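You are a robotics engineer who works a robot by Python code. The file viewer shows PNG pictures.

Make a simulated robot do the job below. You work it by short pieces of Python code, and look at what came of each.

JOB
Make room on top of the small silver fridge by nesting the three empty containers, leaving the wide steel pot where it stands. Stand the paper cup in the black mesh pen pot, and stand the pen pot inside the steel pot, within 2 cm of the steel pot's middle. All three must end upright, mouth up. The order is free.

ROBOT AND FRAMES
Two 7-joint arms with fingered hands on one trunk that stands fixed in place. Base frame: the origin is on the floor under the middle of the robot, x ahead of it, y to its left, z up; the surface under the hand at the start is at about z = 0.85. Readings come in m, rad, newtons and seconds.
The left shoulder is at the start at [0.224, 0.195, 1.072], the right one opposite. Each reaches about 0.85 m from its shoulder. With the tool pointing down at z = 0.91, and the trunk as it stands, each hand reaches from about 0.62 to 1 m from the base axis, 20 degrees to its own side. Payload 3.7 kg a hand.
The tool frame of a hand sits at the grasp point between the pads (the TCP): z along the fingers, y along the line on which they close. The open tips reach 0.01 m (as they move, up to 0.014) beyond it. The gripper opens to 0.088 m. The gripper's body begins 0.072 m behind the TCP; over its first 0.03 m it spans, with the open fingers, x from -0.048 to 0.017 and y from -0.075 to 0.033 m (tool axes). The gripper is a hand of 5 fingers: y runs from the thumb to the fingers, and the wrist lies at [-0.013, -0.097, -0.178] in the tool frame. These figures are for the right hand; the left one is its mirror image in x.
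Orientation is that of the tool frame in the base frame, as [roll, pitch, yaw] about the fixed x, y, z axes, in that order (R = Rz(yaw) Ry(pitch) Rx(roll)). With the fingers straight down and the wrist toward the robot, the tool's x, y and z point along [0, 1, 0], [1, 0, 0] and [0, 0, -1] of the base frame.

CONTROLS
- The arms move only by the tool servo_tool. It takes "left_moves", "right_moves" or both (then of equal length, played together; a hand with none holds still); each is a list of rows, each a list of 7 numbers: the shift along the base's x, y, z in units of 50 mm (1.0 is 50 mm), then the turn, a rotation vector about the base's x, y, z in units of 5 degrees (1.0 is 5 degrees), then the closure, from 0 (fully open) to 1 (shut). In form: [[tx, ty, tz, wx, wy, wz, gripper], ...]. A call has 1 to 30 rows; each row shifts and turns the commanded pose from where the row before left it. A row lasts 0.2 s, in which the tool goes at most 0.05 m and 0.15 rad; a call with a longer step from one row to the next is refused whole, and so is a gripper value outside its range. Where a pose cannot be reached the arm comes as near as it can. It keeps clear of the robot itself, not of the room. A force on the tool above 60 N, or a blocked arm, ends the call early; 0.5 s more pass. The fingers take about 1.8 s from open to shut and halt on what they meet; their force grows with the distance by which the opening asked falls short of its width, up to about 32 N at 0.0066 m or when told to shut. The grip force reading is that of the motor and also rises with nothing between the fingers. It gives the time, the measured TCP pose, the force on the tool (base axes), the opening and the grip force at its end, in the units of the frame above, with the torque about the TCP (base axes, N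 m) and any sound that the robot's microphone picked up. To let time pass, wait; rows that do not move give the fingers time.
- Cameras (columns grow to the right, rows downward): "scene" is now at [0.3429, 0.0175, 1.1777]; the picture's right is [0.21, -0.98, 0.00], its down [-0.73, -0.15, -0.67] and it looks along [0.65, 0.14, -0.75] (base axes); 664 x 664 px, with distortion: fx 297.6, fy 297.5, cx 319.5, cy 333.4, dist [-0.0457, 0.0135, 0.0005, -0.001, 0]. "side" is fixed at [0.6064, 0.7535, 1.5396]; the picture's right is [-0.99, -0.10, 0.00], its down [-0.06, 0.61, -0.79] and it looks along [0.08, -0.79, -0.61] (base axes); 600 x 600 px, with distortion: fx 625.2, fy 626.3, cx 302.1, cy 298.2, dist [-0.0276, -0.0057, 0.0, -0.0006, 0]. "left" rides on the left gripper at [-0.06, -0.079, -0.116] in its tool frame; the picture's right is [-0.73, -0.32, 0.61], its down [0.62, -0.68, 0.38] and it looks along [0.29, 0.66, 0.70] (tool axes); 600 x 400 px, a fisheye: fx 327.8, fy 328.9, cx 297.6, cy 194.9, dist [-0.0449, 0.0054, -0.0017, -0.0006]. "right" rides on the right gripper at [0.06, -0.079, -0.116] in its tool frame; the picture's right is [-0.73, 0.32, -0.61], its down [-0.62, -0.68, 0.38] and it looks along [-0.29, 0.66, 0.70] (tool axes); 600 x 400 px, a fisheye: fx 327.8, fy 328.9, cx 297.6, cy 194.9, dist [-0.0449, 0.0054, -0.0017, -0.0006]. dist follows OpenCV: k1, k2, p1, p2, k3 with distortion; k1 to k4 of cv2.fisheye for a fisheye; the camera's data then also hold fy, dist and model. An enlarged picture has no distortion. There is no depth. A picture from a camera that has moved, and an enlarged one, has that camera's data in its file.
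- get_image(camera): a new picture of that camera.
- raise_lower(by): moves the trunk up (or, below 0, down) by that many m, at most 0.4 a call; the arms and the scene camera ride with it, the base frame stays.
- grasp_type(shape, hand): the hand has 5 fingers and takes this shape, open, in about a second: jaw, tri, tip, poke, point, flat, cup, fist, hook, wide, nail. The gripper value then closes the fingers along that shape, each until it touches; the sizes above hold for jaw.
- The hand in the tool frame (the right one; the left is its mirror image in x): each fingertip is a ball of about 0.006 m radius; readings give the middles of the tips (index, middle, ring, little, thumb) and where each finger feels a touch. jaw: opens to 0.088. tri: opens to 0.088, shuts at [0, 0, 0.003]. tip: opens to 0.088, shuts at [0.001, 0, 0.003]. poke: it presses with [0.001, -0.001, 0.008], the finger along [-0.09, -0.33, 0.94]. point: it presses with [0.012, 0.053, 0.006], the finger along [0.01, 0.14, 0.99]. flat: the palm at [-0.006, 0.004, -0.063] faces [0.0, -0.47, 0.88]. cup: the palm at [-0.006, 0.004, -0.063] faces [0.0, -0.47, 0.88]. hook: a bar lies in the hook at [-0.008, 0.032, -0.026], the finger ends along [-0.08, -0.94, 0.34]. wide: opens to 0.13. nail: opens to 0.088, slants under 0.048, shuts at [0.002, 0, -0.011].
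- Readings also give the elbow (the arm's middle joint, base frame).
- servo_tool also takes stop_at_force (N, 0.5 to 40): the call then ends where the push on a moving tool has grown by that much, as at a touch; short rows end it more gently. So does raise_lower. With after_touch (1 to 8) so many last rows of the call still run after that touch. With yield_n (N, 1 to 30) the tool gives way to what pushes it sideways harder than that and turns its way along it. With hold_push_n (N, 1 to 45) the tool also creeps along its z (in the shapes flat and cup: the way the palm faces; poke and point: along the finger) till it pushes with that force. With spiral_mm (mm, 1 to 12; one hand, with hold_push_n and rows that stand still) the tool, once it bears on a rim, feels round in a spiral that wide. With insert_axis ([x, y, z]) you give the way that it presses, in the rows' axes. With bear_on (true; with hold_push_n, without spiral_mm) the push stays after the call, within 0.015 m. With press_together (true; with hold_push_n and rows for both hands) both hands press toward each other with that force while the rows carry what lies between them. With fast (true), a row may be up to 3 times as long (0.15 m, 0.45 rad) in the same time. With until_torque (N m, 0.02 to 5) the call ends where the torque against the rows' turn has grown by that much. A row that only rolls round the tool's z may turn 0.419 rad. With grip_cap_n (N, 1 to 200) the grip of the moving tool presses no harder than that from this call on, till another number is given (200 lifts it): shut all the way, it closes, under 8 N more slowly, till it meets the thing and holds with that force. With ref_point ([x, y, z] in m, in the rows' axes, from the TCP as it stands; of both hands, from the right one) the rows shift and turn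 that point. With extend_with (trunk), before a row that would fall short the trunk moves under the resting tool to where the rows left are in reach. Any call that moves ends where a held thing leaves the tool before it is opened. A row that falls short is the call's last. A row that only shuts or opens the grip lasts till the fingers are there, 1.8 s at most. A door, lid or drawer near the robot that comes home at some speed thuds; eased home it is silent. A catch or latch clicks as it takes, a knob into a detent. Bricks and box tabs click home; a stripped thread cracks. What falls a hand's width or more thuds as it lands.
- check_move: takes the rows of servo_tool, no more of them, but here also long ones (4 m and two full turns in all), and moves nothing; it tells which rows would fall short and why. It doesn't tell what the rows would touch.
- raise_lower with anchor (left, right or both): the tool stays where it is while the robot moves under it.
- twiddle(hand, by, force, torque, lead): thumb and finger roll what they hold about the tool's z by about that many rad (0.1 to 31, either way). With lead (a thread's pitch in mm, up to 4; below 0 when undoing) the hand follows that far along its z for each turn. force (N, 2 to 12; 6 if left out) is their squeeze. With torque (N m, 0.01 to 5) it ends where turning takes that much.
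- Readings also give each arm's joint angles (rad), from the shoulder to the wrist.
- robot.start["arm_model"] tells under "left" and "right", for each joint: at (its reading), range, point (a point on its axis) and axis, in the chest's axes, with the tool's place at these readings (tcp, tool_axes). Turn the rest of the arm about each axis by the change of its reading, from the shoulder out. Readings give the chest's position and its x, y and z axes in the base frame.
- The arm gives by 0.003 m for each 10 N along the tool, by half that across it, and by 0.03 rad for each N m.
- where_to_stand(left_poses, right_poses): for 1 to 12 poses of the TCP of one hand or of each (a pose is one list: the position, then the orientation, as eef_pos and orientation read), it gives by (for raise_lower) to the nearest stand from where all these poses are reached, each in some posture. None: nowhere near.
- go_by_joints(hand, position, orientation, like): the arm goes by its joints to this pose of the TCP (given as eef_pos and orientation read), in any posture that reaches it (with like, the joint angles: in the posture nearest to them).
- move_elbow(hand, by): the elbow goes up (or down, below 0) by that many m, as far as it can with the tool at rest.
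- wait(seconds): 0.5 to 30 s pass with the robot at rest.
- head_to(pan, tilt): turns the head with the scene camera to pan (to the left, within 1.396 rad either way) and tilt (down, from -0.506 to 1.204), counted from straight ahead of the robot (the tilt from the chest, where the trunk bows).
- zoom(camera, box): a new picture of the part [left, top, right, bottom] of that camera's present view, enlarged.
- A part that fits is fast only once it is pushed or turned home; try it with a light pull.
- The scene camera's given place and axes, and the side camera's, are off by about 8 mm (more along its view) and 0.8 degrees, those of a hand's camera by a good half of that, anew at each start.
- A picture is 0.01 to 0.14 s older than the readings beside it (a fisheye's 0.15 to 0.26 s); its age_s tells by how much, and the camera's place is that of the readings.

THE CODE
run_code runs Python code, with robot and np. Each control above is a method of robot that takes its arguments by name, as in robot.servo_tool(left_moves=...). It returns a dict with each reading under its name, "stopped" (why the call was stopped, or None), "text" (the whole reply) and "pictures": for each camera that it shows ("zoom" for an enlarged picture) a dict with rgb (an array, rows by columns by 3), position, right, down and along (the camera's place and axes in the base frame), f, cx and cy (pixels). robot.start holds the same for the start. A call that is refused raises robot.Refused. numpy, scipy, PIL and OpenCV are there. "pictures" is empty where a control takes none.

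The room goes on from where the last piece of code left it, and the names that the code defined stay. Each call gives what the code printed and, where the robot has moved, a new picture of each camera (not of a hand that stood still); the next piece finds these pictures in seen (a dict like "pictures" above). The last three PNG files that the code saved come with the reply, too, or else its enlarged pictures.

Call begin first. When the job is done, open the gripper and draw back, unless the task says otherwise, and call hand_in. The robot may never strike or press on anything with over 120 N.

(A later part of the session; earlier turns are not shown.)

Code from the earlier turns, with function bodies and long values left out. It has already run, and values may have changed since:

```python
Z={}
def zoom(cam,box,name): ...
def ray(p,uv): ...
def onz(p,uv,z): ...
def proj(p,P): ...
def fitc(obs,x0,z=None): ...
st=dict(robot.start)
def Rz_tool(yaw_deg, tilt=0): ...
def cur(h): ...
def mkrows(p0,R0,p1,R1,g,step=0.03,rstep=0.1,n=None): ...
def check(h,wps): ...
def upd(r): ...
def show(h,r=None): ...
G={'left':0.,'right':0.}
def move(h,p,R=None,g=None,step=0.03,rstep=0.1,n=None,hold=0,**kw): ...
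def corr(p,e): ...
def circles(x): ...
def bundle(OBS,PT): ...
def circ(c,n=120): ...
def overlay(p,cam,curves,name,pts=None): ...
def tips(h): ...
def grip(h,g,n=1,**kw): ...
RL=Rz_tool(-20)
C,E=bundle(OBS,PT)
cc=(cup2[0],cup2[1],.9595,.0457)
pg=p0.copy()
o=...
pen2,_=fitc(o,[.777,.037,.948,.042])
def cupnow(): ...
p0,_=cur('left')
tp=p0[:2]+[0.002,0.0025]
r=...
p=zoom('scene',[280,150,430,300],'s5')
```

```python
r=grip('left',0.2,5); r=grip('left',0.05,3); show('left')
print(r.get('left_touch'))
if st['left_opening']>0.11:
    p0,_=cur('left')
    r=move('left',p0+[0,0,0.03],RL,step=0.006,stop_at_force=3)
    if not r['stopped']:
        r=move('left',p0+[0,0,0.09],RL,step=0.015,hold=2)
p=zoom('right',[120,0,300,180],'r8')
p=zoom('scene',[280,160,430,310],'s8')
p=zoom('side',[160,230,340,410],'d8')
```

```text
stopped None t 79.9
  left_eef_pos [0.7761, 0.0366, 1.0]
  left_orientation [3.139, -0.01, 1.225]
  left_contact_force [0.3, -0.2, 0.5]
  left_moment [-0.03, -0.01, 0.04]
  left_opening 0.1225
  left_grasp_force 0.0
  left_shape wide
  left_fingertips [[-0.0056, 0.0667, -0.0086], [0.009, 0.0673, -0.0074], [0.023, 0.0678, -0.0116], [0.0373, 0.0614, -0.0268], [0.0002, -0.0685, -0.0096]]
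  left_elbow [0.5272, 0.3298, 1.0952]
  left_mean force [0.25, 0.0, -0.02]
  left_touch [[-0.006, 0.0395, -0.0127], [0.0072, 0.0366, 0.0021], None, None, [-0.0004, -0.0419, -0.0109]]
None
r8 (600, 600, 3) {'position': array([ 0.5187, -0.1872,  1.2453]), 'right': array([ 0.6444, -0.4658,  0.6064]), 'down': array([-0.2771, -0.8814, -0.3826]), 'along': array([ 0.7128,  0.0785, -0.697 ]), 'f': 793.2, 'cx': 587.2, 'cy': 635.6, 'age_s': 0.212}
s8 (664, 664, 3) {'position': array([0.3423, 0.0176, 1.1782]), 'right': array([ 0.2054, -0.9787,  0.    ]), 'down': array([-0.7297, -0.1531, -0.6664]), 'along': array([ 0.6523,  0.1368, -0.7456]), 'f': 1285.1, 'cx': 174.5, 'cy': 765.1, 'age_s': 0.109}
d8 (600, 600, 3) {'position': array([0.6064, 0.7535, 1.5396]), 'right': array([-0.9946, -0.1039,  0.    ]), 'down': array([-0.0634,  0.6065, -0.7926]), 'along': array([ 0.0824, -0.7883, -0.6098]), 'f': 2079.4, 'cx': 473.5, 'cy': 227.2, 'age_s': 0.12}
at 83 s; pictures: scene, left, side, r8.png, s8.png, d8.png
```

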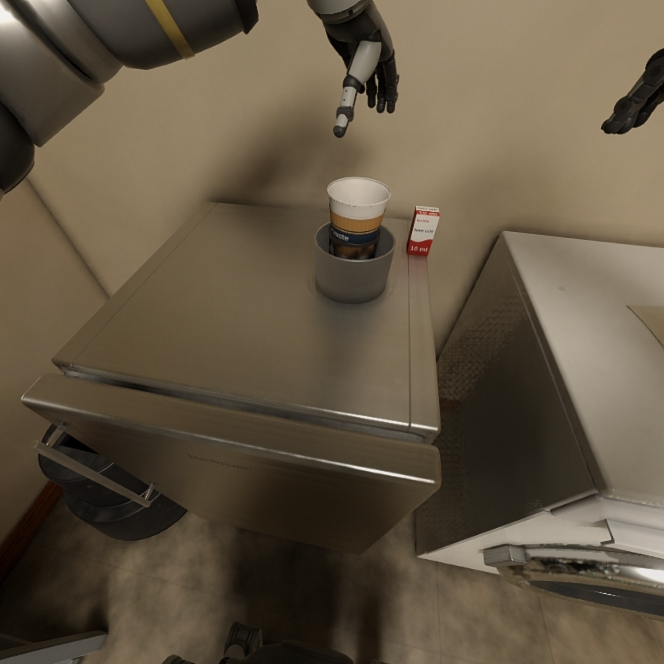

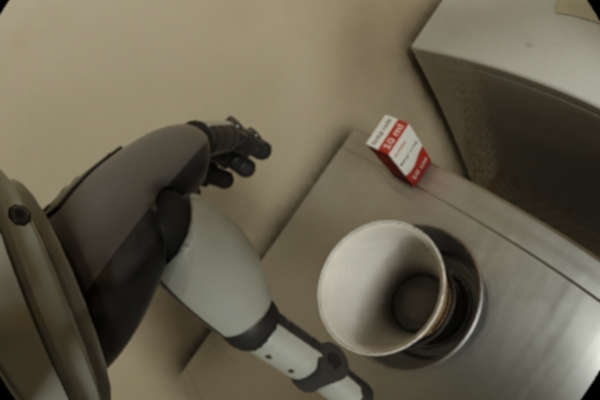

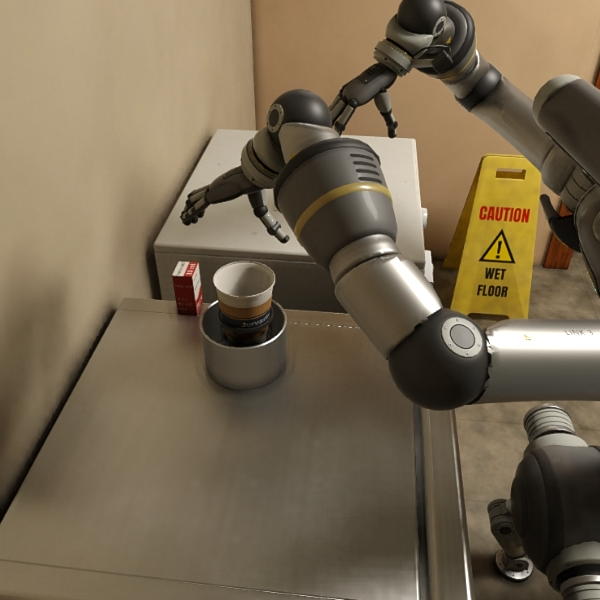

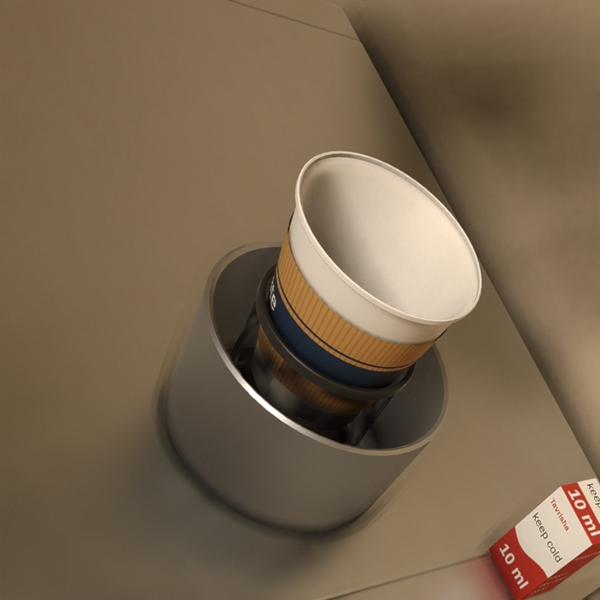

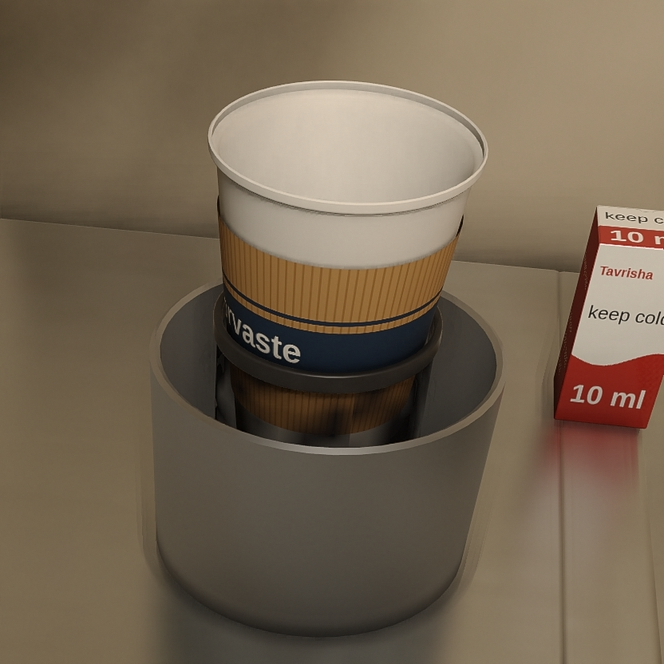

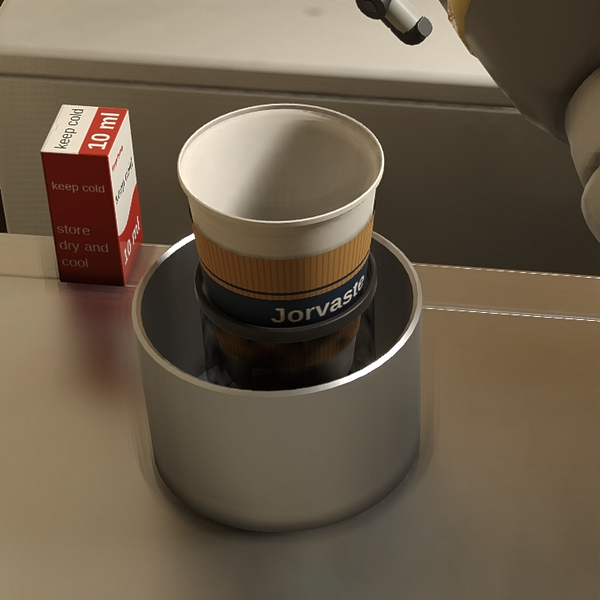

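```python
r=move('left',(.70,.12,1.14),RL,step=0.02)
r=move('left',(.58,.24,1.17),RL,g=0.0,step=0.025)
r=grip('right',0.0,3)
upd(robot.wait(seconds=4))
cs=lambda n,c: corr(Z[n],E[c])
cupf,e=fitc([(cs('s8','scene'),[(208,137),(225,105),(270,86),(330,80),(400,89),(460,116),(489,153),(470,186),(420,206),(360,209),(290,198),(230,170)]),
 (cs('d8','side'),[(177,165),(195,130),(235,109),(285,103),(340,112),(375,135),(385,163),(365,197),(320,219),(270,226),(220,215),(188,192)]),
 (cs('r8','right'),[(294,195),(305,165),(338,151),(390,164),(440,200),(472,245),(482,288),(468,315),(435,325),(385,312),(335,275),(303,230)])],[.776,.037,1.01,.045]);print('cup rim',cupf,e)
print('pen rim',fitc([(cs('s8','scene'),[(215,318),(240,350),(290,369),(340,374),(395,366),(435,338)]),(cs('d8','side'),[(195,282),(212,312),(250,329),(290,332),(340,320),(373,290)]),(cs('r8','right'),[(257,295),(275,335),(310,370),(360,392),(400,390)])],[.776,.037,.95,.042]))
print('steel rim',fitc([(cs('s8','scene'),[(149,352),(170,400),(240,442),(320,455),(410,447),(480,412),(505,365),(180,303)]),(cs('d8','side'),[(132,310),(150,360),(200,389),(270,399),(350,382),(410,340),(423,300),(160,255)])],[.779,.038,.933,.065]),C['pot'])
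p=zoom('scene',[280,160,450,330],'s9');overlay(p,'scene',[circ(cupf),circ(C['pot'])],'s9')
p=zoom('side',[160,230,340,410],'d9');overlay(p,'side',[circ(cupf),circ(C['pot'])],'d9')
```

```text
cup rim [0.7727 0.0383 1.0122 0.0462] 0.0033
pen rim (array([0.7738, 0.0395, 0.9522, 0.042 ]), np.float64(0.0023))
steel rim (array([0.78  , 0.0383, 0.9323, 0.0658]), np.float64(0.0016)) (np.float64(0.7792617222548116), np.float64(0.03780808326895471), np.float64(0.9329539205907181), np.float64(0.06570270934482667))
s9 (664, 664, 3) {'position': array([0.344 , 0.0176, 1.1763]), 'right': array([ 0.2054, -0.9787,  0.    ]), 'down': array([-0.7298, -0.1531, -0.6663]), 'along': array([ 0.6521,  0.1368, -0.7457]), 'f': 1134.7, 'cx': 153.4, 'cy': 676.9, 'age_s': 0.12}
d9 (600, 600, 3) {'position': array([0.6064, 0.7535, 1.5396]), 'right': array([-0.9946, -0.1039,  0.    ]), 'down': array([-0.0634,  0.6065, -0.7926]), 'along': array([ 0.0824, -0.7883, -0.6098]), 'f': 2079.4, 'cx': 473.5, 'cy': 227.2, 'age_s': 0.13}
at 92 s; pictures: scene, right, left, side, s9.png, d9.png
```

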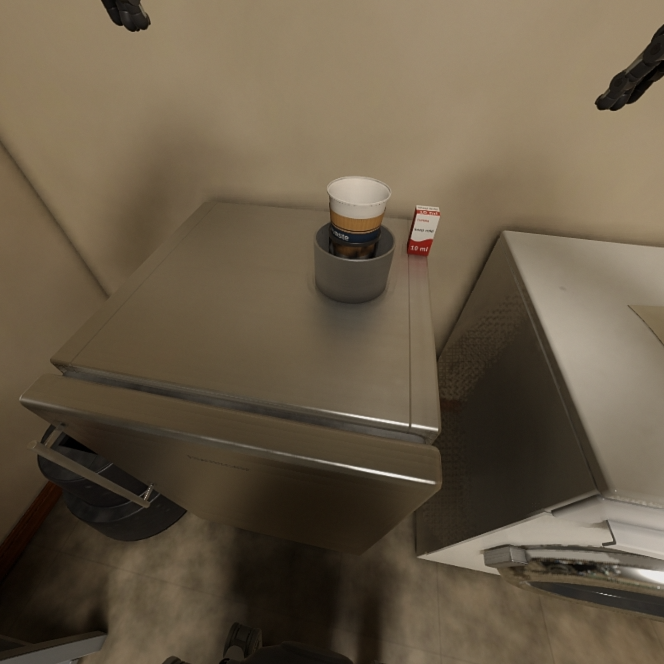

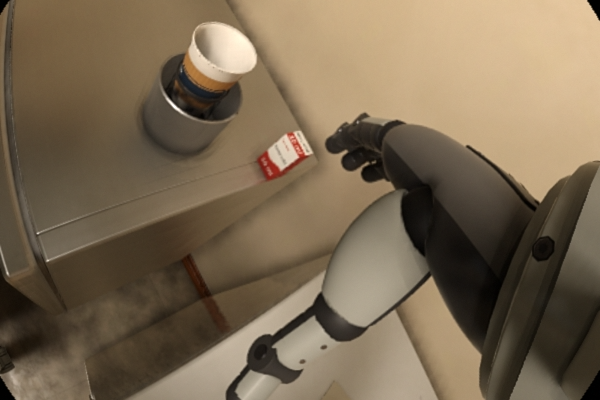

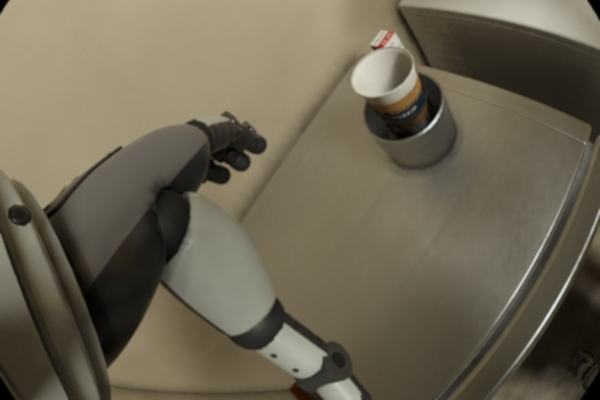

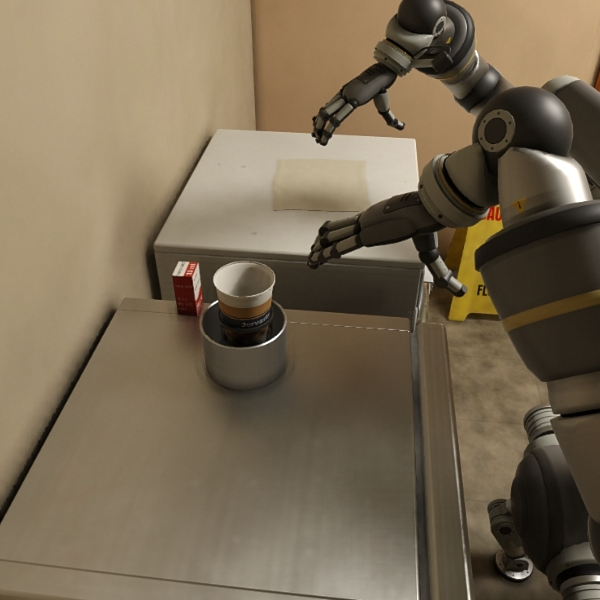

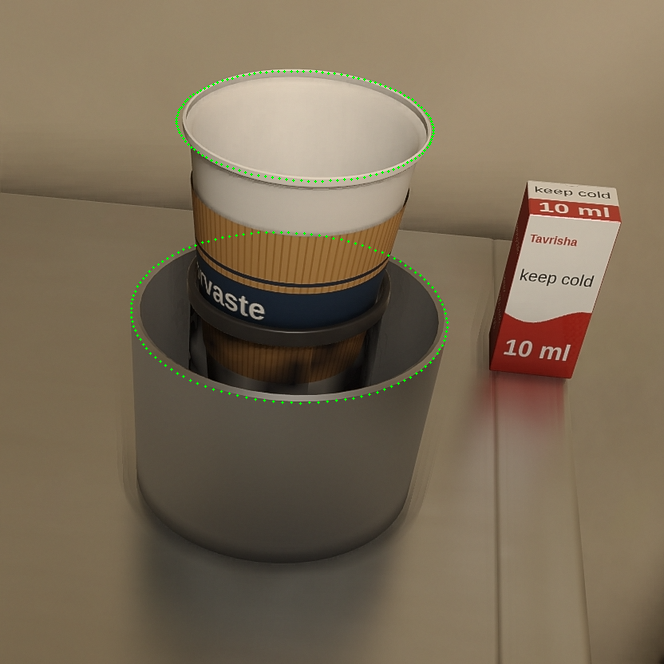

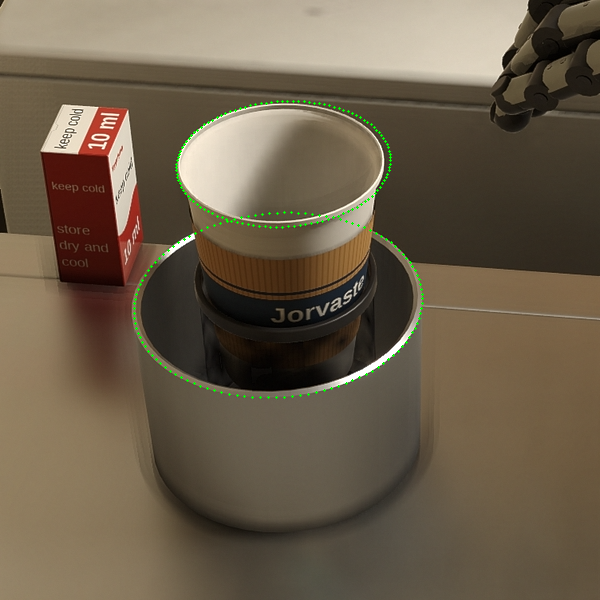

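Request:
hand_in()

```text
Handed in.
```

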